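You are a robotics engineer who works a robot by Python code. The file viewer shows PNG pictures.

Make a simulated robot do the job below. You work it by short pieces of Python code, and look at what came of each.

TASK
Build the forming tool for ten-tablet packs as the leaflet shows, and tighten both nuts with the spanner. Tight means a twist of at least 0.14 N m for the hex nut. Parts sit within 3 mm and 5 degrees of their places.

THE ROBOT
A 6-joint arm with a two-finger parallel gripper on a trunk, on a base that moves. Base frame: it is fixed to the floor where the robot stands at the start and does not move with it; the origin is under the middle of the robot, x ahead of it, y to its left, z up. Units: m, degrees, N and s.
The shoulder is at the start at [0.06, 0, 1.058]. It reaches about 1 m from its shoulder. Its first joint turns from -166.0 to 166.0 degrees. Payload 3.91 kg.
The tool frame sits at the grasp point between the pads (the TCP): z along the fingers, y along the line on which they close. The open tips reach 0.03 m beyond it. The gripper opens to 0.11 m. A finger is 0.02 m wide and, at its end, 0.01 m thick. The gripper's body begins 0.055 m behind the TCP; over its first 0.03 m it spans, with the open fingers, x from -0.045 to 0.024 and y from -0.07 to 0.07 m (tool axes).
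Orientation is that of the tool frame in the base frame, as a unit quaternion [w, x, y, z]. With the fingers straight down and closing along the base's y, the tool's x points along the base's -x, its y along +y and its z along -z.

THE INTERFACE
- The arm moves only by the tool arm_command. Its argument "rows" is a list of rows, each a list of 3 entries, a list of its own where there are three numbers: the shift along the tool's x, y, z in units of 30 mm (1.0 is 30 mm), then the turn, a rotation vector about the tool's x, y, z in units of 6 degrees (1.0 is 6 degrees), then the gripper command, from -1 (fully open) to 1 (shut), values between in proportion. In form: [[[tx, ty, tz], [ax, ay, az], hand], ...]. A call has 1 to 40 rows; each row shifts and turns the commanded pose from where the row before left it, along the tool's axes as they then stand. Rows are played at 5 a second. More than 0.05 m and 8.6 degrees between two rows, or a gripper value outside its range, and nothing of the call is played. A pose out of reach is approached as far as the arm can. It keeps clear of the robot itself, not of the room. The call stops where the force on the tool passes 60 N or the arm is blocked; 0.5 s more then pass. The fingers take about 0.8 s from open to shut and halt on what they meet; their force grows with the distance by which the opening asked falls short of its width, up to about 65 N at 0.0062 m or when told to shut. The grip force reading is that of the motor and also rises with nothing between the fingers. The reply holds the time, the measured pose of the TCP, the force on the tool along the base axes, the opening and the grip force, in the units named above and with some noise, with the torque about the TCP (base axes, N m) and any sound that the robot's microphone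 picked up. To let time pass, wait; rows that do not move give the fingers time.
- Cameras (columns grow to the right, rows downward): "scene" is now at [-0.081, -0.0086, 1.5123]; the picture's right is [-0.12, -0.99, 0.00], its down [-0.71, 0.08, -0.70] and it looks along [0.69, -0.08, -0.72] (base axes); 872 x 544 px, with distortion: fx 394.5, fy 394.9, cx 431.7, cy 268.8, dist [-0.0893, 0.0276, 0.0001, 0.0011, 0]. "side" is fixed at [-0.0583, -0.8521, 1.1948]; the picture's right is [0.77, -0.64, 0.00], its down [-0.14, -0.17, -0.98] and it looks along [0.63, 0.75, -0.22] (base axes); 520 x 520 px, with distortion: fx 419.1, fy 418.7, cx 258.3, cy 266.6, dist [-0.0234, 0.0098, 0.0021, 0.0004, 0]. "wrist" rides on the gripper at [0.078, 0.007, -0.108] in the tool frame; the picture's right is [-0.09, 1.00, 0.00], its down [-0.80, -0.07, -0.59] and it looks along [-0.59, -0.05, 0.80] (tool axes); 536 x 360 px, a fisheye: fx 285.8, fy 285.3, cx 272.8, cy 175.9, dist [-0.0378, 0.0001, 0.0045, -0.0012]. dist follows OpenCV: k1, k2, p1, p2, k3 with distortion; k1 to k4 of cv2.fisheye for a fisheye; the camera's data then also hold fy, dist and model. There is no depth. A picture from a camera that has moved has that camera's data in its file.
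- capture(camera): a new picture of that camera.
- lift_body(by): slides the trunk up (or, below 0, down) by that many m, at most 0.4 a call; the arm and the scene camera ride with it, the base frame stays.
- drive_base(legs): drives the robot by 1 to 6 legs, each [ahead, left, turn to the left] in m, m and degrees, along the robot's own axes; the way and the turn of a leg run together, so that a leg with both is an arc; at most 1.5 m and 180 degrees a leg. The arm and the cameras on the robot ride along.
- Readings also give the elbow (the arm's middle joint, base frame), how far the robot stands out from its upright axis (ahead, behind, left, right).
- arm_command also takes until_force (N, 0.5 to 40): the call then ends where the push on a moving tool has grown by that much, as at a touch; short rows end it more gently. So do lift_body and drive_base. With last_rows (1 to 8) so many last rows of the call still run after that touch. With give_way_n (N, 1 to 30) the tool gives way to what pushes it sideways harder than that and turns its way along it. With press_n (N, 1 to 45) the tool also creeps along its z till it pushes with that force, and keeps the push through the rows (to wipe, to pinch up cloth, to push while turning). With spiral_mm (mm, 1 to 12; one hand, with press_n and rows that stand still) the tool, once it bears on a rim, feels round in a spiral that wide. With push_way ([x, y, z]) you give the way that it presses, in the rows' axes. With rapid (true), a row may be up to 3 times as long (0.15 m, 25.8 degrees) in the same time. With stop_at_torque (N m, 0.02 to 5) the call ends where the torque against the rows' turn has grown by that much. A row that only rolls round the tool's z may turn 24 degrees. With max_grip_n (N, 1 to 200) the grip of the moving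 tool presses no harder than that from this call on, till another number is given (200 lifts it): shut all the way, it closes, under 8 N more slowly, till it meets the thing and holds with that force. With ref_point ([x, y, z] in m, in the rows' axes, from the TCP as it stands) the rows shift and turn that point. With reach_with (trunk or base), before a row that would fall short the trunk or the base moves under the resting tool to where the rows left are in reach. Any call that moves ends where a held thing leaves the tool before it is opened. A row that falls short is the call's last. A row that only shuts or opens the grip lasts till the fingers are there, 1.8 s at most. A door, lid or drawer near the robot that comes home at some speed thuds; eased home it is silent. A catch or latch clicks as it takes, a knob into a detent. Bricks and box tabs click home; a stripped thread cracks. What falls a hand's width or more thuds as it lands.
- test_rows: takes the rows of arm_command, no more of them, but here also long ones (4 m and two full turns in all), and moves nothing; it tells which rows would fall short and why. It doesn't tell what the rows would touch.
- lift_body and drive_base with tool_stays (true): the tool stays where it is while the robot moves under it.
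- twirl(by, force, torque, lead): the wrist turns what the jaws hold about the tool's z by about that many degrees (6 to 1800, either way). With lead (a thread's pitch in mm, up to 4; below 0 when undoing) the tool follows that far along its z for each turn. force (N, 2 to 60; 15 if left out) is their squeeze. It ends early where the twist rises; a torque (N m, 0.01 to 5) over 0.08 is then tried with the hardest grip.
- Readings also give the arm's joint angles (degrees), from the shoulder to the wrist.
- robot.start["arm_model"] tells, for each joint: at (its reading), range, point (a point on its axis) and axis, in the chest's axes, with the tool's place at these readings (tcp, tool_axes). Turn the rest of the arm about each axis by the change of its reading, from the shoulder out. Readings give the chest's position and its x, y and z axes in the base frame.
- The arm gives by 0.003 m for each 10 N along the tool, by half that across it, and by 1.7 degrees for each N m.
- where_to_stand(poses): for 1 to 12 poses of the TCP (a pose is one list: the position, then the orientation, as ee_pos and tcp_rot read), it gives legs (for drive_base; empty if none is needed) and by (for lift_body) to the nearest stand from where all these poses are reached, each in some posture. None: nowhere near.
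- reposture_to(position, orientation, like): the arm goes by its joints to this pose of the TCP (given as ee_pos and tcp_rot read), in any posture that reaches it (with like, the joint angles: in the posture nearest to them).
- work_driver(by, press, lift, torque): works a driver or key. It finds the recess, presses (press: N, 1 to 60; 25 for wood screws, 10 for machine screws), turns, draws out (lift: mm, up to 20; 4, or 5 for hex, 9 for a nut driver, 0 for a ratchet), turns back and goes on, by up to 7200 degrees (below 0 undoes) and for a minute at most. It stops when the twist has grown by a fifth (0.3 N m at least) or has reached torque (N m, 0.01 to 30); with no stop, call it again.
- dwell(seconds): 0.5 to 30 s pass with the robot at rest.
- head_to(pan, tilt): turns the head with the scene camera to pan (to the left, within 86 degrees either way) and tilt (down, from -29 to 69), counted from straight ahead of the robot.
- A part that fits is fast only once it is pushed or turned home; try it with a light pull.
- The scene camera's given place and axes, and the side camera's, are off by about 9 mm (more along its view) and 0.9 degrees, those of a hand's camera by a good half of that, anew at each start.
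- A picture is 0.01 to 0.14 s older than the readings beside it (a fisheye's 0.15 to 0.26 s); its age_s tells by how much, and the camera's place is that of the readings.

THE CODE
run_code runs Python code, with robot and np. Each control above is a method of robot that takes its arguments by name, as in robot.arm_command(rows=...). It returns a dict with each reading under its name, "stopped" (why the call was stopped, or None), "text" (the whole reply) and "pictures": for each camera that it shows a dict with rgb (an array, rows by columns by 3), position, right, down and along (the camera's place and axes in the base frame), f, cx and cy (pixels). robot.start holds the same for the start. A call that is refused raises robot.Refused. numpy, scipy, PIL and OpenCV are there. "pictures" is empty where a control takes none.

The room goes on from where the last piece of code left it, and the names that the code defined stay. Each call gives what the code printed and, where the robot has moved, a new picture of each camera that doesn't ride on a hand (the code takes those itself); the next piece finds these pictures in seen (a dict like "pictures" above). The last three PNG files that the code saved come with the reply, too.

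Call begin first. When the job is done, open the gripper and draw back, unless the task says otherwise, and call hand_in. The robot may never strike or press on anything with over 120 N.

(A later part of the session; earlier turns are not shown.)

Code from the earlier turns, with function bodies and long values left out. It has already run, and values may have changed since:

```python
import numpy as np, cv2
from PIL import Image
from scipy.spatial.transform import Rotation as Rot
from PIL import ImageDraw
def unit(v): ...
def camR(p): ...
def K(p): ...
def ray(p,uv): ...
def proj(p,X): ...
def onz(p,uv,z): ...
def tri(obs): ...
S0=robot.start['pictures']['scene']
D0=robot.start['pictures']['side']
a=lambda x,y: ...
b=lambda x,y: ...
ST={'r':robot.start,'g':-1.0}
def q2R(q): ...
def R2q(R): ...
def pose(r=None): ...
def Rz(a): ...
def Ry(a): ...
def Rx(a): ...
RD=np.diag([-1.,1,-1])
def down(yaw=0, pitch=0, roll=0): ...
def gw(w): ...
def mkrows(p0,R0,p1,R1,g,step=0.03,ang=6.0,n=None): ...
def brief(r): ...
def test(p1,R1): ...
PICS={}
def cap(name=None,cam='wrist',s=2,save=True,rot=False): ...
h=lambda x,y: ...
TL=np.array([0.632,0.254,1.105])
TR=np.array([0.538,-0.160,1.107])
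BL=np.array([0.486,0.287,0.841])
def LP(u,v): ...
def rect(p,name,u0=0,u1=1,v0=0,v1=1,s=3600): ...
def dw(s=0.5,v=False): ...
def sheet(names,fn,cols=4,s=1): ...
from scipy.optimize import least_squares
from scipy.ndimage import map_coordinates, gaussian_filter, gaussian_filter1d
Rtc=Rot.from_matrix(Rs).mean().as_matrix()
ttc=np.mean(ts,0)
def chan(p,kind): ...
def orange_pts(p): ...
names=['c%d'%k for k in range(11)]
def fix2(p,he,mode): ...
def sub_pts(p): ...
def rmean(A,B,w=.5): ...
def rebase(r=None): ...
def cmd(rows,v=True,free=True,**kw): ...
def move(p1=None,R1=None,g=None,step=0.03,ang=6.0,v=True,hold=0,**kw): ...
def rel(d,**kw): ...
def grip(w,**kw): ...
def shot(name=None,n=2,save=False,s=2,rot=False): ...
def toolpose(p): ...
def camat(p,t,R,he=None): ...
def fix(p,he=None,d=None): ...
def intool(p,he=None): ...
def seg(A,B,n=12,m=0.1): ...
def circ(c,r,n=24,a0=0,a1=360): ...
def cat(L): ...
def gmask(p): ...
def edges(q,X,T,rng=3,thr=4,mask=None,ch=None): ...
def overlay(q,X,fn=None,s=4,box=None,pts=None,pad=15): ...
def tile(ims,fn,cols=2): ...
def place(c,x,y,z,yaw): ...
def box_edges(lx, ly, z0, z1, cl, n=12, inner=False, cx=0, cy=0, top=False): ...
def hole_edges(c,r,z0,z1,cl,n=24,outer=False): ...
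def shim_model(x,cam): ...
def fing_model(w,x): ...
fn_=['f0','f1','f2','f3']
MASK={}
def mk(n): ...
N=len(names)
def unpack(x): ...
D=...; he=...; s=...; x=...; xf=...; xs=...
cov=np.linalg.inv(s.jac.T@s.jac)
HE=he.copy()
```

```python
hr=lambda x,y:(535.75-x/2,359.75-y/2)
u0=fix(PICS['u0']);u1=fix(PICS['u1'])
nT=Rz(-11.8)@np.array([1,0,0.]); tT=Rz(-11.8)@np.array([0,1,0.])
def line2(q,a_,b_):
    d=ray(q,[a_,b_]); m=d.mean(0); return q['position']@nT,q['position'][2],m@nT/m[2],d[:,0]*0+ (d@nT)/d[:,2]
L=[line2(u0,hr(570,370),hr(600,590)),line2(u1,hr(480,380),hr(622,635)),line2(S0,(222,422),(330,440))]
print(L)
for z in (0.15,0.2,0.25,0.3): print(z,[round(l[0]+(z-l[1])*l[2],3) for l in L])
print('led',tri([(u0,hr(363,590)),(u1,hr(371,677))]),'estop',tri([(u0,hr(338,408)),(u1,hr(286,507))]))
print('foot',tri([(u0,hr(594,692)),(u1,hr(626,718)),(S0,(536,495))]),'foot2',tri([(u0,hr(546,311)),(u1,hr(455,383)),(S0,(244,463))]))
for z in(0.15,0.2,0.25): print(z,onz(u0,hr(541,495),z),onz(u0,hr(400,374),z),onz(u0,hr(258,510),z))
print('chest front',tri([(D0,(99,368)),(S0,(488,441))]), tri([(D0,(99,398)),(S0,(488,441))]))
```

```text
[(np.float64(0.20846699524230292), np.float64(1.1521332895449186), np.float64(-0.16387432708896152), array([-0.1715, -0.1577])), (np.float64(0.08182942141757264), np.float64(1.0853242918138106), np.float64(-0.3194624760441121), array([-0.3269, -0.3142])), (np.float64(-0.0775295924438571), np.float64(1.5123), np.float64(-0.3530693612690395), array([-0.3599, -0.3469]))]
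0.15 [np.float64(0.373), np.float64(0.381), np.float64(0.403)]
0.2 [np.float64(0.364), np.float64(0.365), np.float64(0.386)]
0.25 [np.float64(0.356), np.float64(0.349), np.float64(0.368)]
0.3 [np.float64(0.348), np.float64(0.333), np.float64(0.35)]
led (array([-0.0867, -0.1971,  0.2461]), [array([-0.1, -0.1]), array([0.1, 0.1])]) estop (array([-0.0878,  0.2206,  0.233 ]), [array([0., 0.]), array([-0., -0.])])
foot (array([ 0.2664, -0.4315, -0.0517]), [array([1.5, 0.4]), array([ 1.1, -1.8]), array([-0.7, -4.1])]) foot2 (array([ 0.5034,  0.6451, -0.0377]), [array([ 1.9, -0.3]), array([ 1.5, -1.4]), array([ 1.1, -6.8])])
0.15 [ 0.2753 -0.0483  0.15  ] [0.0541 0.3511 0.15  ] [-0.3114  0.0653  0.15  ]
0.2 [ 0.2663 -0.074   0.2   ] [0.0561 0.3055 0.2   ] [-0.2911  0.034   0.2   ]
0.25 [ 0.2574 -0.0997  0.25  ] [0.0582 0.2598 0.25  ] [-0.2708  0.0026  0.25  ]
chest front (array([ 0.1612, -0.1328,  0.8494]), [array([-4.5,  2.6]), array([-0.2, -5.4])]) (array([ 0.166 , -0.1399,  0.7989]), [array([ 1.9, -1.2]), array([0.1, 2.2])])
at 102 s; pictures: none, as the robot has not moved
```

```python
AM=robot.start['arm_model']; JP=np.array(AM['point']);JA=np.array(AM['axis']);J0=np.array(AM['at']);JR=np.array(AM['range'])
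def fk(q):
    R=np.eye(3);t=np.zeros(3);pts=[]
    for i in range(7):
        pts.append(R@JP[i]+t)
        if i==2: continue
        Ri=Rot.from_rotvec(unit(JA[i])*np.radians(q[i]-J0[i])).as_matrix()
        t=R@(JP[i]-Ri@JP[i])+t; R=R@Ri
        if i==4: fe=R@(JP[4]+unit(JA[4])*((JP[5]-JP[4])@unit(JA[4])))+t
    return R@np.array(AM['tcp'])+t,R@RD,np.array(pts),fe
def ik(P,R,stand,q0=None):
    Rb=Rz(stand[2]);o=np.array([stand[0],stand[1],stand[3]]);Pl=Rb.T@(np.array(P)-o);Rl=Rb.T@R
    az=np.degrees(np.arctan2(Pl[1],Pl[0]-0.06)); yw=np.degrees(np.arctan2(Rl[1,1],Rl[0,1]))-90
    q0=np.array([-az-6,45,70,0,65,((az+6-yw+180)%360)-180]) if q0 is None else q0
    def f(x):
        p,Rr,_,_=fk(np.r_[x[:2],0,x[2:]]); return np.r_[(p-Pl)*5,Rot.from_matrix(Rr@Rl.T).as_rotvec()]
    s=least_squares(f,q0,bounds=([-164,-84,2,-164,-115,-200],[164,118,152,164,115,200])); q=np.r_[s.x[:2],0,s.x[2:]]
    p,Rr,pts,fe=fk(q); return q,np.linalg.norm(s.fun[:3])/5,pts@Rb.T+o,Rb@fe+o
uu,vv=np.meshgrid(np.linspace(0,1,43),np.linspace(0,1,31)); LEAF=TL+(TR-TL)*uu.reshape(-1,1)+(BL-TL)*vv.reshape(-1,1)
LEAF=np.vstack([LEAF]+[LP(u,v)+(nT*0.16*s*(1) +0)*v+np.array([0,0,0]) for u in(0.1,0.9) for v in np.linspace(0.2,1,17) for s in np.linspace(0,1,9)])
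def segd(A,B,P):
    s=np.clip((P-A)@(B-A)/((B-A)@(B-A)),0,1); return np.linalg.norm(P-A-s[:,None]*(B-A),axis=1).min()
def clear(P,R,stand):
    q,e,pts,fe=ik(P,R,stand); P=np.array(P)
    cam=P+R@np.array([0.088,0.007,-0.12])
    return dict(q=q.round(0),err=round(e,4),fore=round(segd(pts[4],fe,LEAF)-0.045,3),wrist=round(segd(pts[5],P-R[:,2]*0.06,LEAF)-0.05,3),cam=round(np.linalg.norm(LEAF-cam,axis=1).min()-0.025,3),
      body=round(segd(P+R@np.array([-0.01,-.06,-.08]),P+R@np.array([-0.01,.06,-.08]),LEAF)-0.04,3))
def stand(n,t,hd=-11.8,z=1.122): p=nT*n+tT*t; return (p[0],p[1],hd,z)
print(fk([90.2,46.5,0.0,77.6,7.8,69.1,-153.7])[0]+[0,0,1.1173])
T={'shim':(0.462,-0.338,0.89),'black':(0.345,-0.31,0.89),'dowel':(0.357,-0.03,0.89),'postL':(0.69,-0.15,0.905),'pocket':(0.672,-0.225,0.90),'bush2':(0.826,-0.286,0.885),'nut1':(0.57,-0.238,0.88),'blue':(0.745,-0.04,0.885),'span':(0.79,-0.14,0.879),'green':(0.79,0.166,0.89),'nut2':(0.895,0.045,0.88)}
for k,v in T.items(): print(k,round(np.dot(v,nT),3),round(np.dot(v,tT),3))
for st in [stand(0.045,-0.2),stand(0.045,0.0),stand(0.05,0.25)]:
    print(np.round(st,3))
    for k,v in T.items(): print(' ',k,clear(v,down(-12),st))
```

```text
[ 0.0198 -0.4978  1.0003]
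shim 0.521 -0.236
black 0.401 -0.233
dowel 0.356 0.044
postL 0.706 -0.006
pocket 0.704 -0.083
bush2 0.867 -0.111
nut1 0.607 -0.116
blue 0.737 0.113
span 0.802 0.025
green 0.739 0.324
nut2 0.867 0.227
[  0.003  -0.205 -11.8     1.122]
  shim {'q': array([ -4.,  50.,   0., 104.,   0.,  27.,   4.]), 'err': np.float64(0.0), 'fore': np.float64(0.084), 'wrist': np.float64(0.141), 'cam': np.float64(0.169), 'body': np.float64(0.098)}
  black {'q': array([ -6.,  46.,   0., 124.,   0.,  11.,   7.]), 'err': np.float64(0.0), 'fore': np.float64(0.14), 'wrist': np.float64(0.147), 'cam': np.float64(0.221), 'body': np.float64(0.102)}
  dowel {'q': array([-55.,  47.,   0., 115.,   0.,  18.,  55.]), 'err': np.float64(0.0), 'fore': np.float64(0.175), 'wrist': np.float64(0.052), 'cam': np.float64(0.183), 'body': np.float64(0.062)}
  postL {'q': array([-24.,  64.,   0.,  62.,   0.,  55.,  24.]), 'err': np.float64(0.0), 'fore': np.float64(0.03), 'wrist': np.float64(0.09), 'cam': np.float64(0.03), 'body': np.float64(0.111)}
  pocket {'q': array([-17.,  62.,   0.,  66.,   0.,  52.,  17.]), 'err': np.float64(0.0), 'fore': np.float64(0.034), 'wrist': np.float64(0.099), 'cam': np.float64(0.064), 'body': np.float64(0.11)}
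  bush2 {'q': array([-12.,  84.,   0.,  18.,   0.,  78.,  12.]), 'err': np.float64(0.0), 'fore': np.float64(0.04), 'wrist': np.float64(0.265), 'cam': np.float64(0.212), 'body': np.float64(0.275)}
  nut1 {'q': array([-17.,  56.,   0.,  87.,   0.,  37.,  17.]), 'err': np.float64(0.0), 'fore': np.float64(-0.028), 'wrist': np.float64(0.037), 'cam': np.float64(0.041), 'body': np.float64(0.034)}
  blue {'q': array([-32.,  74.,   0.,  41.,   0.,  65.,  32.]), 'err': np.float64(0.0), 'fore': np.float64(0.01), 'wrist': np.float64(0.126), 'cam': np.float64(0.101), 'body': np.float64(0.15)}
  span {'q': array([-23.,  78.,   0.,  33.,   0.,  69.,  23.]), 'err': np.float64(0.0), 'fore': np.float64(0.017), 'wrist': np.float64(0.187), 'cam': np.float64(0.129), 'body': np.float64(0.206)}
  green {'q': array([-44.,  91.,   0.,   2.,  -0.,  82.,  45.]), 'err': np.float64(0.0162), 'fore': np.float64(-0.042), 'wrist': np.float64(0.099), 'cam': np.float64(0.057), 'body': np.float64(0.138)}
  nut2 {'q': array([-34.,  92.,   0.,   2.,  -1.,  74.,  34.]), 'err': np.float64(0.0419), 'fore': np.float64(-0.044), 'wrist': np.float64(0.181), 'cam': np.float64(0.207), 'body': np.float64(0.269)}
[  0.044  -0.009 -11.8     1.122]
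  shim {'q': array([ 22.,  53.,   0.,  93.,   0.,  34., -21.]), 'err': np.float64(0.0), 'fore': np.float64(0.083), 'wrist': np.float64(0.141), 'cam': np.float64(0.169), 'body': np.float64(0.098)}
  black {'q': array([ 28.,  48.,   0., 111.,   0.,  22., -28.]), 'err': np.float64(0.0), 'fore': np.float64(0.122), 'wrist': np.float64(0.147), 'cam': np.float64(0.221), 'body': np.float64(0.102)}
  dowel {'q': array([-25.,  46.,   0., 131.,   0.,   4.,  25.]), 'err': np.float64(0.0), 'fore': np.float64(0.153), 'wrist': np.float64(0.052), 'cam': np.float64(0.183), 'body': np.float64(0.062)}
  postL {'q': array([-6., 61.,  0., 69.,  0., 51.,  6.]), 'err': np.float64(0.0), 'fore': np.float64(0.046), 'wrist': np.float64(0.09), 'cam': np.float64(0.03), 'body': np.float64(0.111)}
  pocket {'q': array([ 2., 61.,  0., 68.,  0., 51., -1.]), 'err': np.float64(0.0), 'fore': np.float64(0.046), 'wrist': np.float64(0.099), 'cam': np.float64(0.064), 'body': np.float64(0.11)}
  bush2 {'q': array([ 3., 85.,  0., 16.,  0., 79., -3.]), 'err': np.float64(0.0), 'fore': np.float64(0.033), 'wrist': np.float64(0.265), 'cam': np.float64(0.212), 'body': np.float64(0.275)}
  nut1 {'q': array([ 6., 56.,  0., 86.,  0., 38., -6.]), 'err': np.float64(0.0), 'fore': np.float64(-0.015), 'wrist': np.float64(0.037), 'cam': np.float64(0.041), 'body': np.float64(0.034)}
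  blue {'q': array([-16.,  67.,   0.,  59.,   0.,  55.,  16.]), 'err': np.float64(0.0), 'fore': np.float64(0.035), 'wrist': np.float64(0.126), 'cam': np.float64(0.101), 'body': np.float64(0.15)}
  span {'q': array([-7., 73.,  0., 44.,  0., 63.,  8.]), 'err': np.float64(0.0), 'fore': np.float64(0.042), 'wrist': np.float64(0.187), 'cam': np.float64(0.129), 'body': np.float64(0.206)}
  green {'q': array([-32.,  74.,   0.,  39.,   0.,  66.,  33.]), 'err': np.float64(0.0), 'fore': np.float64(0.01), 'wrist': np.float64(0.118), 'cam': np.float64(0.057), 'body': np.float64(0.138)}
  nut2 {'q': array([-21.,  92.,   0.,   2.,  -0.,  85.,  22.]), 'err': np.float64(0.0026), 'fore': np.float64(0.002), 'wrist': np.float64(0.248), 'cam': np.float64(0.207), 'body': np.float64(0.269)}
[  0.1     0.234 -11.8     1.122]
  shim {'q': array([ 44.,  65.,   0.,  60.,   0.,  54., -44.]), 'err': np.float64(0.0), 'fore': np.float64(0.066), 'wrist': np.float64(0.141), 'cam': np.float64(0.169), 'body': np.float64(0.098)}
  black {'q': array([ 52.,  59.,   0.,  77.,   0.,  45., -52.]), 'err': np.float64(0.0), 'fore': np.float64(0.125), 'wrist': np.float64(0.147), 'cam': np.float64(0.221), 'body': np.float64(0.102)}
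  dowel {'q': array([ 28.,  46.,   0., 120.,   0.,  14., -28.]), 'err': np.float64(0.0), 'fore': np.float64(0.102), 'wrist': np.float64(0.052), 'cam': np.float64(0.183), 'body': np.float64(0.062)}
  postL {'q': array([ 17.,  65.,   0.,  58.,   0.,  57., -17.]), 'err': np.float64(0.0), 'fore': np.float64(0.05), 'wrist': np.float64(0.09), 'cam': np.float64(0.03), 'body': np.float64(0.111)}
  pocket {'q': array([ 24.,  69.,   0.,  49.,   0.,  62., -24.]), 'err': np.float64(0.0), 'fore': np.float64(0.04), 'wrist': np.float64(0.099), 'cam': np.float64(0.064), 'body': np.float64(0.11)}
  bush2 {'q': array([ 21.,  91.,   0.,   2.,  -1.,  80., -20.]), 'err': np.float64(0.0236), 'fore': np.float64(0.012), 'wrist': np.float64(0.218), 'cam': np.float64(0.212), 'body': np.float64(0.275)}
  nut1 {'q': array([ 30.,  64.,   0.,  65.,   0.,  51., -30.]), 'err': np.float64(0.0), 'fore': np.float64(-0.006), 'wrist': np.float64(0.037), 'cam': np.float64(0.041), 'body': np.float64(0.034)}
  blue {'q': array([ 6., 66.,  0., 59.,  0., 55., -6.]), 'err': np.float64(0.0), 'fore': np.float64(0.048), 'wrist': np.float64(0.126), 'cam': np.float64(0.101), 'body': np.float64(0.15)}
  span {'q': array([ 13.,  77.,   0.,  34.,   0.,  68., -13.]), 'err': np.float64(0.0), 'fore': np.float64(0.031), 'wrist': np.float64(0.187), 'cam': np.float64(0.129), 'body': np.float64(0.206)}
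  green {'q': array([-13.,  65.,   0.,  61.,   0.,  54.,  13.]), 'err': np.float64(0.0), 'fore': np.float64(0.042), 'wrist': np.float64(0.118), 'cam': np.float64(0.057), 'body': np.float64(0.138)}
  nut2 {'q': array([-3., 83.,  0., 23.,  0., 75.,  3.]), 'err': np.float64(0.0), 'fore': np.float64(0.031), 'wrist': np.float64(0.253), 'cam': np.float64(0.207), 'body': np.float64(0.269)}
at 102 s; pictures: none, as the robot has not moved
```

```python
move([0.12,-0.48,1.10],down(30,0))
move([0.42,-0.30,1.25],down(0,0))
def drive(legs,**kw):
    r=robot.drive_base(legs=legs,**kw); ST['r']=r; rebase(r); brief(r); print(r['robot x, y, heading'],r['chest position'],np.degrees(np.arctan2(r['chest axes'][0][1],r['chest axes'][0][0])),r['trunk travel left (down, up)']); return r
def curstand():
    r=ST['r']; c=r['chest position']; return (c[0],c[1],np.degrees(np.arctan2(r['chest axes'][0][1],r['chest axes'][0][0])),c[2])
r=robot.lift_body(by=0.005);ST['r']=r
drive([[0,0,-11.8]])
drive([[0.04,-0.05,0]],until_force=15)
print(ST['r']['text'])
c=curstand();print(c,np.dot(c[:2],nT[:2]),np.dot(c[:2],tT[:2]))
```

```text
t 103.3 p [ 0.1201 -0.479   1.1001] z [ 0.001 -0.002 -1.   ] yaw 29.8 F [0.3, -0.8, -1.1] M [0.03, -0.02, 0.02] op 0.11 gf 0.1 stop None {}
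t 107.0 p [ 0.4208 -0.3005  1.2491] z [ 0.    -0.002 -1.   ] yaw 0.1 F [-0.3, 0.8, 0.2] M [0.0, 0.01, 0.0] op 0.11 gf 0.0 stop None {}
t 108.9 p [ 0.3506 -0.3791  1.2529] z [-0.    -0.002 -1.   ] yaw -11.7 F [0.7, -1.0, -0.8] M [0.02, -0.03, 0.0] op 0.11 gf 0.1 stop None {}
[-0.001, -0.0036, -11.9] [0.0002, -0.0002, 1.1214] -11.799839339517998 [-0.536, 0.004]
t 110.9 p [ 0.3801 -0.4362  1.2535] z [-0.    -0.004 -1.   ] yaw -11.7 F [0.1, 0.1, 0.1] M [-0.01, 0.07, 0.0] op 0.11 gf 0.3 stop None {}
[0.026, -0.0585, -12.2] [0.0295, -0.0568, 1.1221] -11.858265221180893 [-0.536, 0.004]
time_s: 110.9
ee_pos: [0.3801, -0.4362, 1.2535]
tcp_rot: [0.0, 0.102, 0.995, -0.002]
force: [0.1, 0.1, 0.1]
moment: [-0.01, 0.07, 0.0]
opening: 0.11
gripper_force: 0.3
joint angles: [31.7, 21.3, 0.0, 73.8, -0.1, 84.8, -31.8]
elbow: [0.1653, -0.1443, 1.5406]
trunk travel left (down, up): [-0.536, 0.004]
robot x, y, heading: [0.026, -0.0585, -12.2]
stands out: [0.501, 0.28, 0.28, 0.371]
chest position: [0.0295, -0.0568, 1.1221]
chest axes: [[0.9787, -0.2055, -0.0005], [0.2055, 0.9787, 0.0006], [0.0004, -0.0007, 1.0]]
head pan, tilt: [-6.7, 45.7]
(0.0295, -0.0568, np.float64(-11.858265221180893), 1.1221) 0.040491963713083404 -0.0495670341523309
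at 111 s; pictures: scene, side
```

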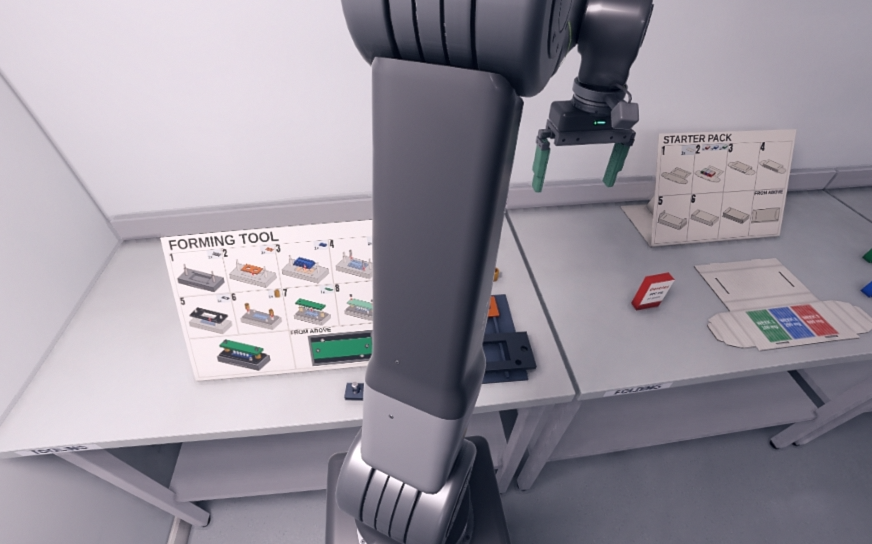

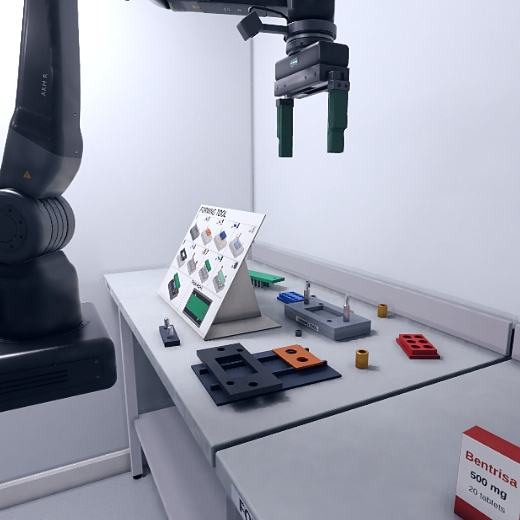

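```python
def curstand():
    r=ST['r']; c=r['chest position']; return (c[0],c[1],np.degrees(np.arctan2(r['chest axes'][0][1],r['chest axes'][0][0])),c[2])
def chk(p1,R1,n=4,lim=0.012,v=False):
    p0,R0=ST['cp'],ST['cR']; st=curstand(); worst=1
    for s_ in np.linspace(0,1,n+1)[1:]:
        P=p0+(np.array(p1)-p0)*s_;R=rmean(R0,R1,s_); c=clear(P,R,st)
        tips=min(segd(P+R@np.array([0,y,0.03]),P+R@np.array([0,y,-0.05]),LEAF) for y in(-.06,0,.06))-0.015
        m=min(c['fore'],c['wrist'],c['cam'],c['body'],tips); worst=min(worst,m)
        if m<lim or c['err']>0.001: raise Exception('clearance %s %s tips %.3f'%(P,c,tips))
    if v: print('clear',round(worst,3),c['q'])
def go(p1,R1=None,lim=0.012,**kw):
    R1=ST['cR'] if R1 is None else R1
    chk(p1,R1,n=max(1,int(np.linalg.norm(np.array(p1)-ST['cp'])/0.05)+1+int(Rot.from_matrix(ST['cR'].T@R1).magnitude()/0.4)),lim=lim); return move(p1,R1,**kw)
go([0.60,-0.30,1.22],down(-12)); shot('b0',save=True)
go([0.68,-0.225,1.20],down(-12)); shot('b1',save=True)
go([0.72,-0.235,1.05],down(-12)); shot('b2',save=True)
```

```text
t 113.3 p [ 0.5993 -0.3003  1.2171] z [-0.    -0.004 -1.   ] yaw -11.7 F [0.3, -0.1, 0.0] M [-0.05, -0.01, 0.02] op 0.11 gf 0.0 stop None {}
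t 115.7 p [ 0.6796 -0.2254  1.2028] z [ 0.002  0.002 -1.   ] yaw -11.9 F [-0.5, -0.3, 0.5] M [-0.02, 0.0, -0.03] op 0.11 gf 0.0 stop None {}
t 117.9 p [ 0.7203 -0.2356  1.0509] z [ 0.     0.002 -1.   ] yaw -11.9 F [-0.5, -0.9, -0.5] M [0.02, 0.04, 0.0] op 0.11 gf 0.1 stop None {}
at 118 s; pictures: scene, side, b0.png, b1.png, b2.png
```

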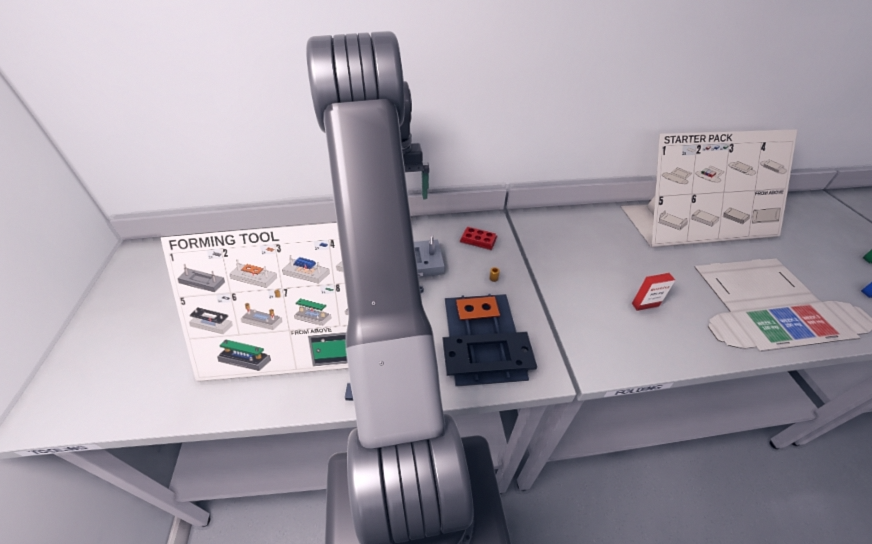

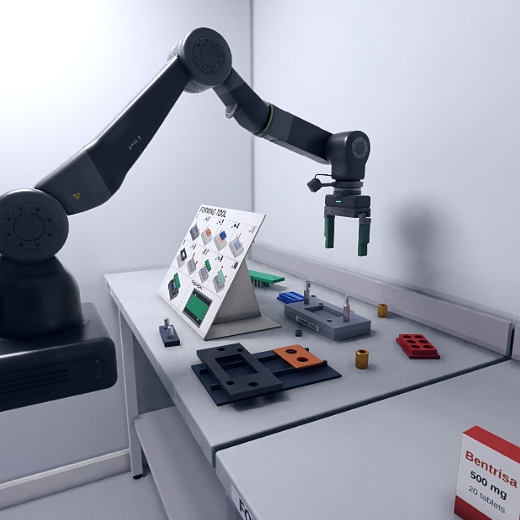

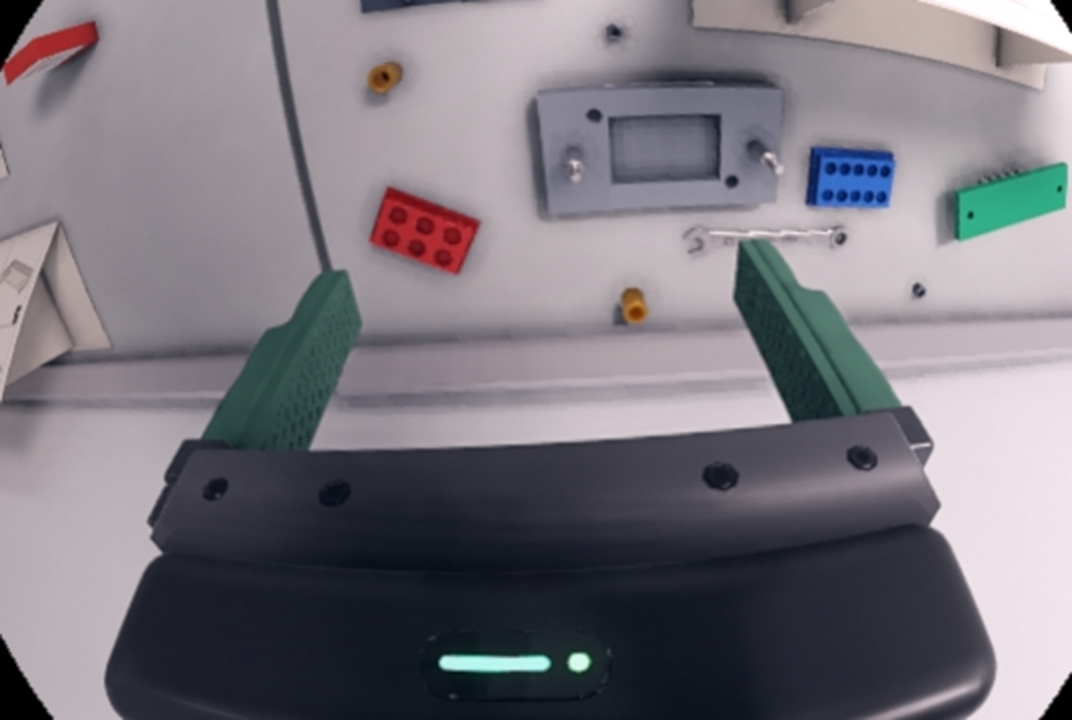

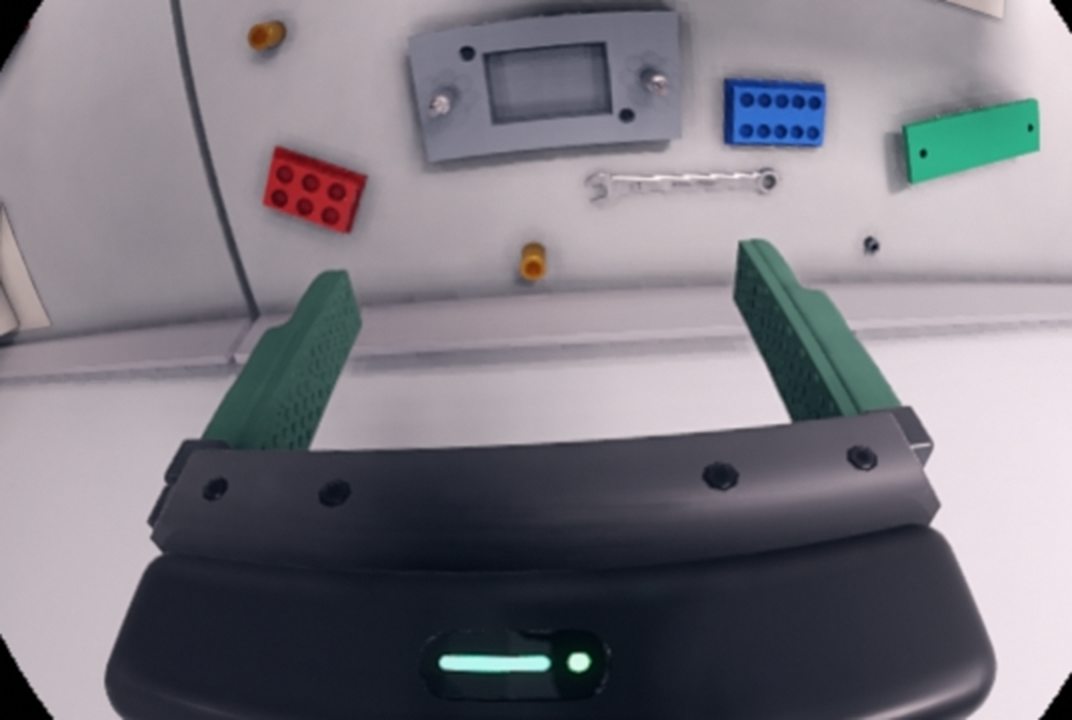

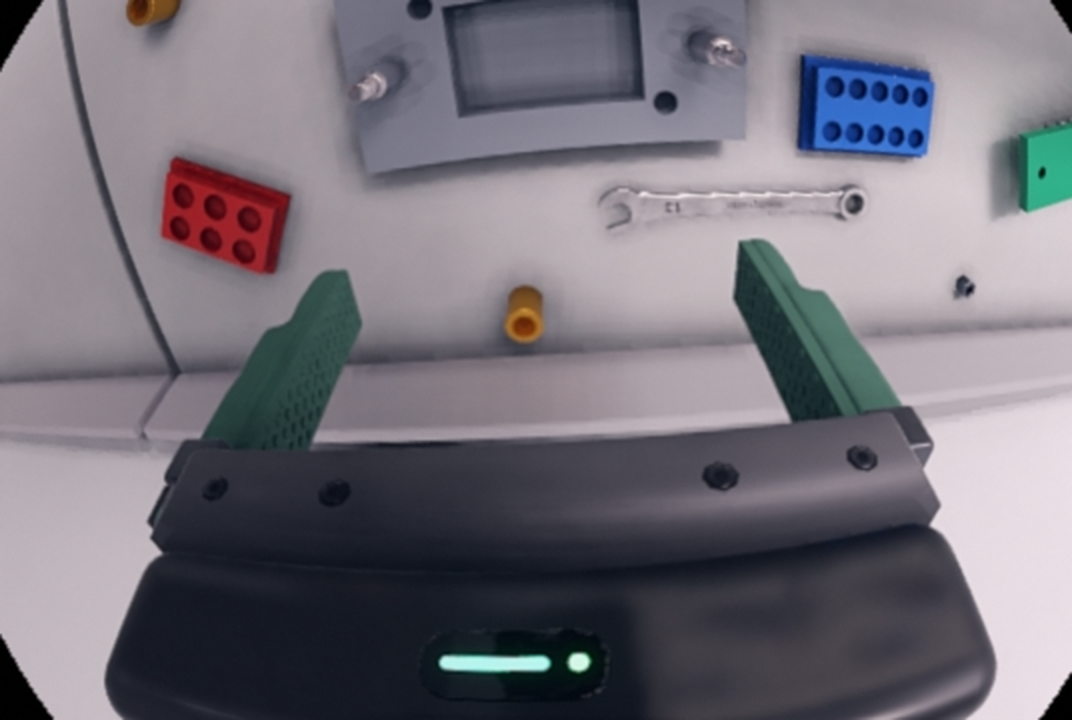

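```python
def fit(model,x0,pics,free=None,rngs=(4,2.5,1.5),thr=4,ch=None,dpose=True,prior=None,tool=False,v=True,mask=True,sc=None):
    x=np.array(x0,float); free=list(range(len(x))) if free is None else list(free); nf=len(free); N=len(pics)
    D=np.zeros((N,6)); dp=dpose and not tool and N>1
    cam=lambda n,d: intool(PICS[n]) if tool else fix(PICS[n],None,d)
    for rng in rngs:
        E=[];cams=[]
        for n,d in zip(pics,D):
            q=cam(n,d); cams.append(q['position']); E.append(edges(q,*model(x,q['position']),rng,thr,mk(n) if mask else None,ch))
        def res(y):
            xx=x.copy();xx[free]=y[:nf]; DD=y[nf:].reshape(N,6) if dp else D; o=[]
            for n,d,(m,nn,ok),c in zip(pics,DD,E,cams):
                o.append(np.sum((proj(cam(n,d),model(xx,c)[0])-m)*nn,1)[ok]/0.5)
            if dp: o+=[(DD[:,:3]/0.00035).ravel(),(DD[:,3:]/0.0012).ravel()]
            if prior: o.append(np.array([(xx[k]-m)/s for k,(m,s) in prior.items()]))
            return np.concatenate(o)
        y0=np.r_[x[free],D.ravel()] if dp else x[free]
        s=least_squares(res,y0,x_scale='jac',loss='soft_l1' if rng>2 else 'cauchy',max_nfev=12); x[free]=s.x[:nf]
        if dp: D=s.x[nf:].reshape(N,6)
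    sd=np.zeros(len(x)); sd[free]=np.sqrt(np.abs(np.diag(np.linalg.pinv(s.jac.T@s.jac))))[:nf]
    if v: print('x',x.round(5).tolist(),'\nsd',sd.round(5).tolist(),'rms px %.2f'%(np.std(s.fun)*.5),'n',[int(e[2].sum()) for e in E])
    fit.E=E;fit.D=D;fit.cams=[cam(n,d) for n,d in zip(pics,D)]
    return x
def showfit(model,x,fn='o',s=3,cols=2,idx=None,**kw):
    tile([overlay(q,model(x,q['position'])[0],s=s,**kw) for i,q in enumerate(fit.cams) if idx is None or i in idx],fn,cols)
go([0.68,-0.225,0.99],down(-12)); shot('b3')
go([0.675,-0.225,0.99],down(33)); shot('b4')
go([0.675,-0.22,0.99],down(78)); shot('b5')
go([0.68,-0.19,1.0],down(123)); shot('b6')
go([0.69,-0.225,0.99],down(33))
go([0.69,-0.225,0.99],down(-57)); shot('b7')
go([0.68,-0.245,0.99],down(-102)); shot('b8')
go([0.72,-0.225,1.0],down(-12))
sheet(['b%d'%k for k in range(3,9)],'sheet',2,1.6)
def leaf_c(x):
    r=Rz(x[3])@np.array([0,-1,0.]); d=Rz(x[3])@np.array([-np.sin(np.radians(x[4])),0,-np.cos(np.radians(x[4]))]); A=np.array(x[:3])
    return A,A+r*x[5],A+r*x[5]+d*x[6],A+d*x[6]
def leaf_model(x,c):
    A,B,C_,D_=leaf_c(x); return cat([seg(A,B,20,.03),seg(B,C_,15,.03),seg(C_,D_,20,.03),seg(D_,A,15,.03)])
print(tri([(fix(PICS['v1']),h(556,296)),(fix(PICS['v2']),h(940,78))]))
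xl=fit(leaf_model,[0.632,0.254,1.108,-12.5,30,0.424,0.303],['v1','v3','L1','L2','L4','L5','c0','v2'],rngs=(8,5,3,2))
print(leaf_c(xl)); showfit(leaf_model,xl,'o',1,3,box=(0,0,536,360))
```

```text
t 119.3 p [ 0.6794 -0.227   0.9897] z [ 0.002  0.002 -1.   ] yaw -11.9 F [-0.3, 0.3, 0.2] M [0.01, 0.01, 0.0] op 0.11 gf 0.1 stop None {}
t 121.9 p [ 0.6753 -0.2264  0.9909] z [-0.002 -0.001 -1.   ] yaw 33.0 F [0.8, 0.1, -0.1] M [0.04, 0.02, 0.0] op 0.11 gf 0.0 stop None {}
t 124.4 p [ 0.6757 -0.2186  0.9915] z [-0.003  0.    -1.   ] yaw 77.9 F [0.7, -0.7, -0.4] M [-0.02, 0.02, -0.04] op 0.11 gf 0.1 stop None {}
t 126.8 p [ 0.6816 -0.1897  1.001 ] z [-0.004  0.002 -1.   ] yaw -237.0 F [0.4, -0.1, 0.6] M [-0.02, -0.03, 0.03] op 0.11 gf 0.0 stop None {}
t 130.9 p [ 0.6911 -0.2251  0.9916] z [-0.004 -0.001 -1.   ] yaw 32.5 F [-1.2, 0.0, 0.7] M [0.04, -0.01, 0.0] op 0.11 gf 0.2 stop None {}
t 134.4 p [ 0.6902 -0.225   0.9902] z [-0.003 -0.001 -1.   ] yaw -57.4 F [0.1, 0.6, -0.2] M [0.02, 0.0, 0.01] op 0.11 gf 0.0 stop None {}
t 136.8 p [ 0.68   -0.2465  0.992 ] z [-0.005  0.003 -1.   ] yaw -102.5 F [-0.9, 0.5, 0.3] M [-0.02, -0.01, -0.01] op 0.11 gf 0.0 stop None {}
t 141.2 p [ 0.7202 -0.2246  0.9986] z [ 0.002  0.002 -1.   ] yaw -12.3 F [-0.1, 0.2, -0.5] M [0.02, 0.01, 0.01] op 0.11 gf 0.0 stop None {}
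(array([0.6299, 0.2499, 1.1139]), [array([-0.1, -0.1]), array([0.1, 0.2])])
x [0.63147, 0.25335, 1.11234, -12.62877, 29.89014, 0.42114, 0.30056] 
sd [0.0006, 0.00075, 0.0016, 0.13104, 0.10455, 0.0019, 0.00155] rms px 1.16 n [49, 37, 30, 12, 29, 40, 9, 9]
(array([0.6315, 0.2534, 1.1123]), array([ 0.5394, -0.1576,  1.1123]), array([ 0.3932, -0.1249,  0.8518]), array([0.4853, 0.2861, 0.8518]))
at 141 s; pictures: scene, side, sheet.png, o.png
```

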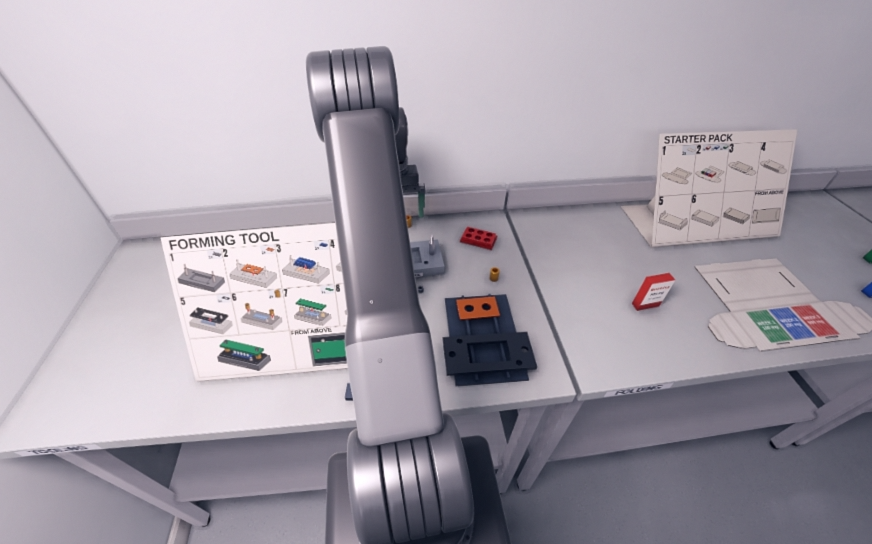

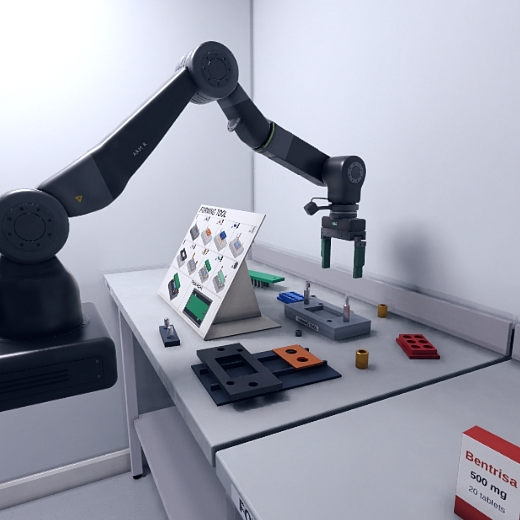

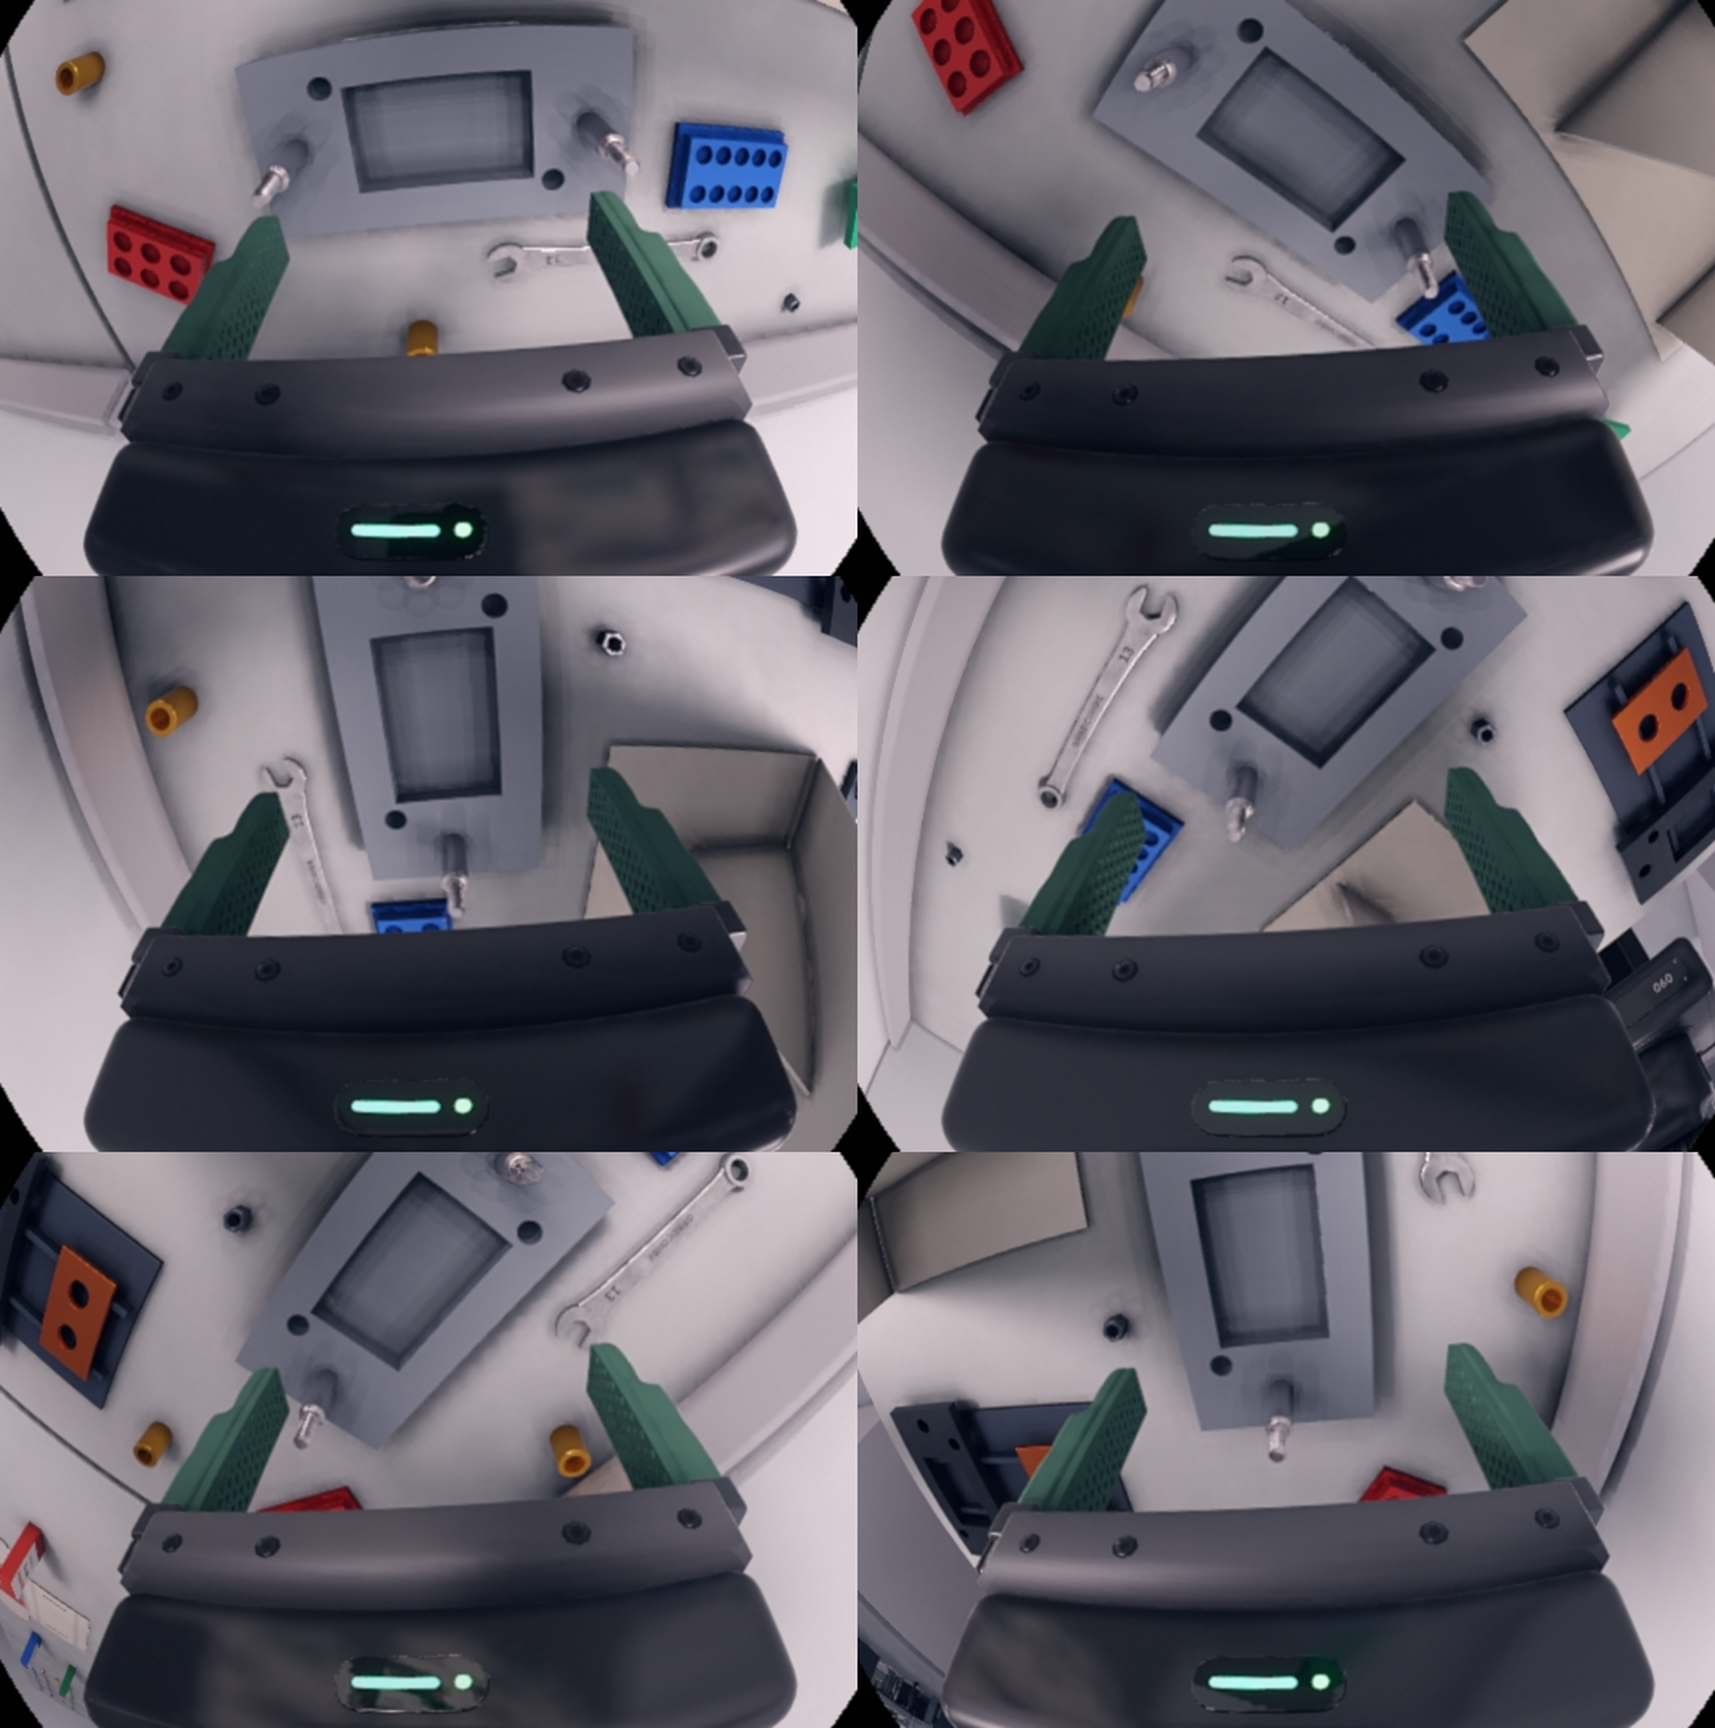

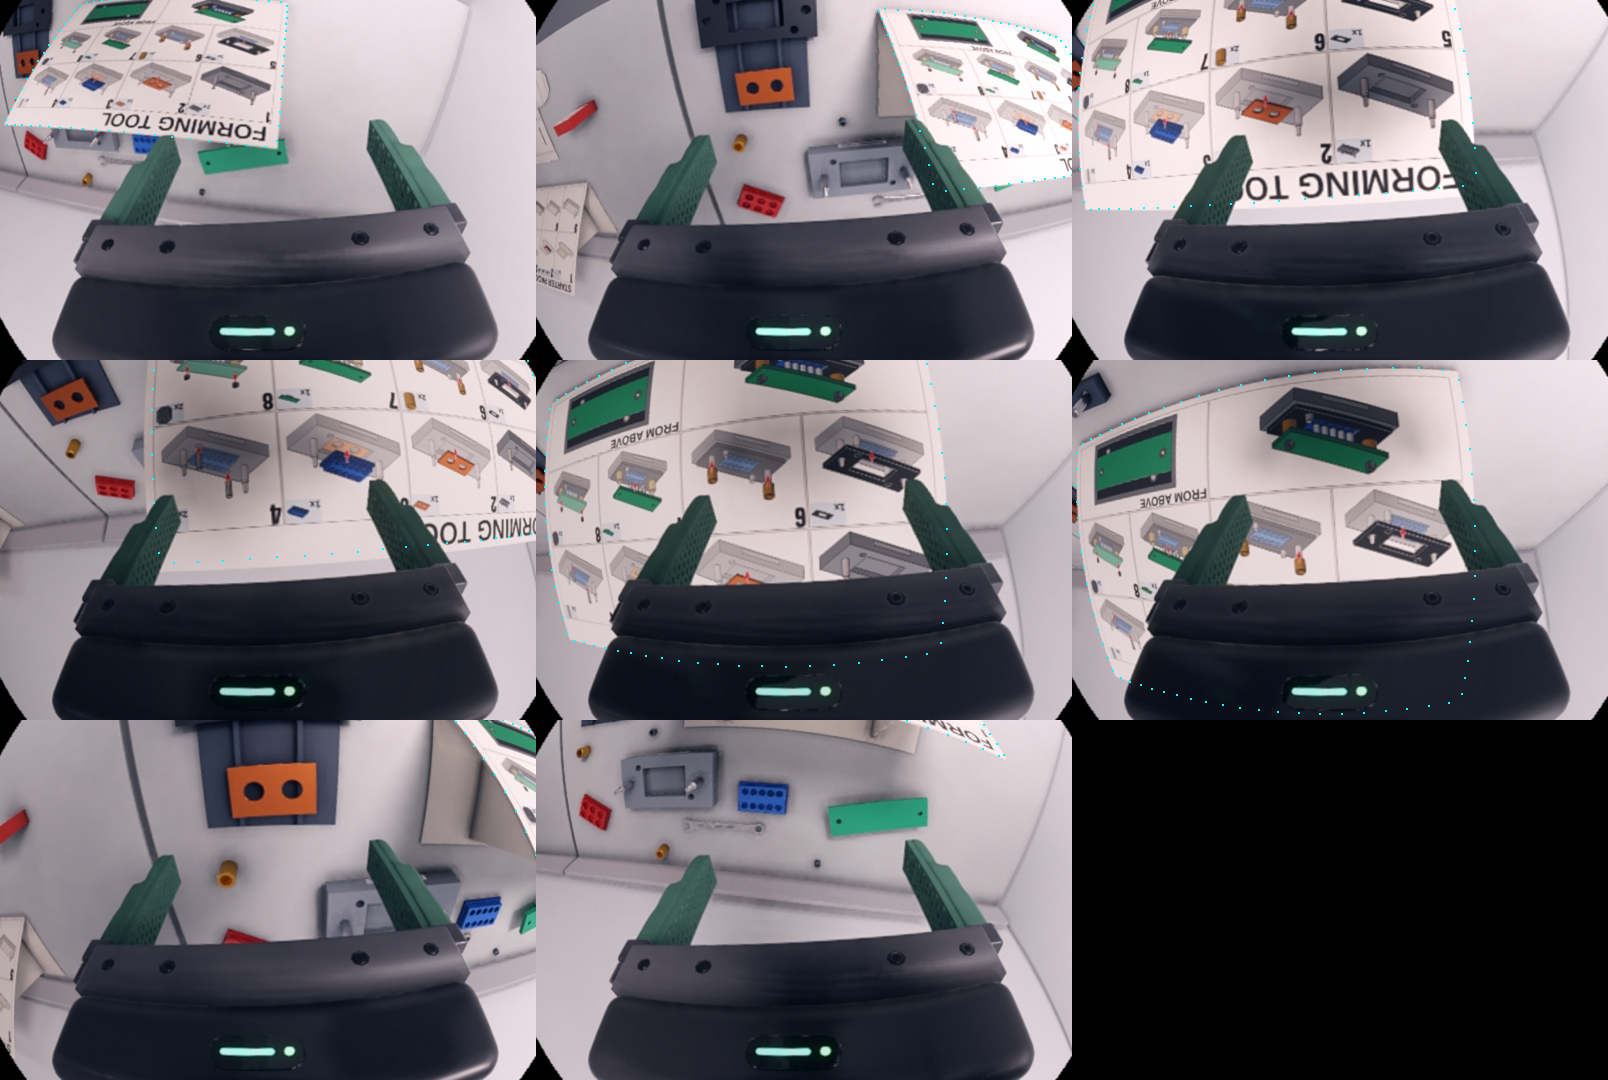

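```python
TL=np.array([0.633,0.253,1.118]);TR=np.array([0.541,-0.160,1.118]);BL=np.array([0.4853,0.2861,0.852])
uu,vv=np.meshgrid(np.linspace(0,1,43),np.linspace(0,1,31)); LEAF=TL+(TR-TL)*uu.reshape(-1,1)+(BL-TL)*vv.reshape(-1,1)
LEAF=np.vstack([LEAF]+[LP(u,v)+(nT*0.13*s)*v for u in(0.12,0.88) for v in np.linspace(0.2,1,17) for s in np.linspace(0,1,9)])
def F(n): return fix(PICS[n])
k16=lambda x,y,i:((x-857.6*(i%2))/1.6-.19,(y-576*(i//2))/1.6-.19)
Ha=tri([(F('b3'),k16(319,89,0)),(F('b4'),k16(1250,30,1)),(F('b5'),k16(494,605,2)),(F('b6'),k16(1451,638,3)),(F('b7'),k16(298,1324,4)),(F('b8'),k16(1221,1365,5))])
Hb=tri([(F('b3'),k16(553,179,0)),(F('b4'),k16(1345,245,1)),(F('b5'),k16(395,819,2)),(F('b6'),k16(1221,720,3)),(F('b7'),k16(530,1231,4))])
print(Ha,Hb)
print('postR top',tri([(F('b3'),k16(262,200,0)),(F('b7'),k16(302,1440,4)),(F('b8'),k16(1276,1453,5))]))
print('postL top',tri([(F('b3'),k16(632,167,0)),(F('b4'),k16(1431,291,1)),(F('b5'),k16(457,910,2)),(F('b6'),k16(1235,834,3))]))
zb=(Ha[0][2]+Hb[0][2])/2
print(onz(F('b3'),[k16(*u,0) for u in[(342,87),(531,70),(533,177),(360,193),(236,70),(633,28)]],zb))
def base_model(x,cam):
    cl=Rz(-x[3])@(cam-x[:3])
    return place(cat([box_edges(x[4],x[5],0,0,cl),circ((x[6],x[7],0),x[8],16),circ((-x[6],-x[7],0),x[8],16)]),*x[:4])
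c=(Ha[0]+Hb[0])/2; d=Rz(13.5)@(Hb[0]-c)
xb=fit(base_model,[*c,-13.5,0.029,0.046,d[0],d[1],0.006],['b%d'%k for k in range(3,9)],rngs=(3,2,1.5))
showfit(base_model,xb,s=3,cols=3)
```

```text
(array([ 0.6304, -0.271 ,  0.8769]), [array([-0.1, -0.8]), array([-0.3,  0.4]), array([-0.7, -0.3]), array([-0.2,  0.5]), array([-0.4,  0.4]), array([ 0. , -0.2])]) (array([ 0.7134, -0.1701,  0.8765]), [array([-0.2, -0.3]), array([-0.2,  0.2]), array([ 0.2, -0.3]), array([-0.7,  0.6]), array([-0.2,  0.3])])
postR top (array([ 0.6576, -0.2932,  0.9378]), [array([ 0.1, -0.2]), array([0. , 0.4]), array([-0.1, -0.2])])
postL top (array([ 0.6863, -0.1455,  0.9364]), [array([-0.8, -0.5]), array([-0.1,  0.1]), array([-0.4, -0.2]), array([-0.4,  0.8])])
[[ 0.6343 -0.2599  0.8767]
 [ 0.6523 -0.1691  0.8767]
 [ 0.7098 -0.1805  0.8767]
 [ 0.6926 -0.272   0.8767]
 [ 0.6037 -0.3088  0.8767]
 [ 0.6396 -0.1115  0.8767]]
x [0.6718, -0.22074, 0.87749, -10.94005, 0.02953, 0.04657, 0.03111, 0.05718, 0.00615] 
sd [0.00021, 0.0002, 0.00069, 0.08695, 9e-05, 0.00014, 0.00013, 0.00018, 4e-05] rms px 0.15 n [80, 80, 80, 79, 80, 64]
at 141 s; pictures: o.png
```

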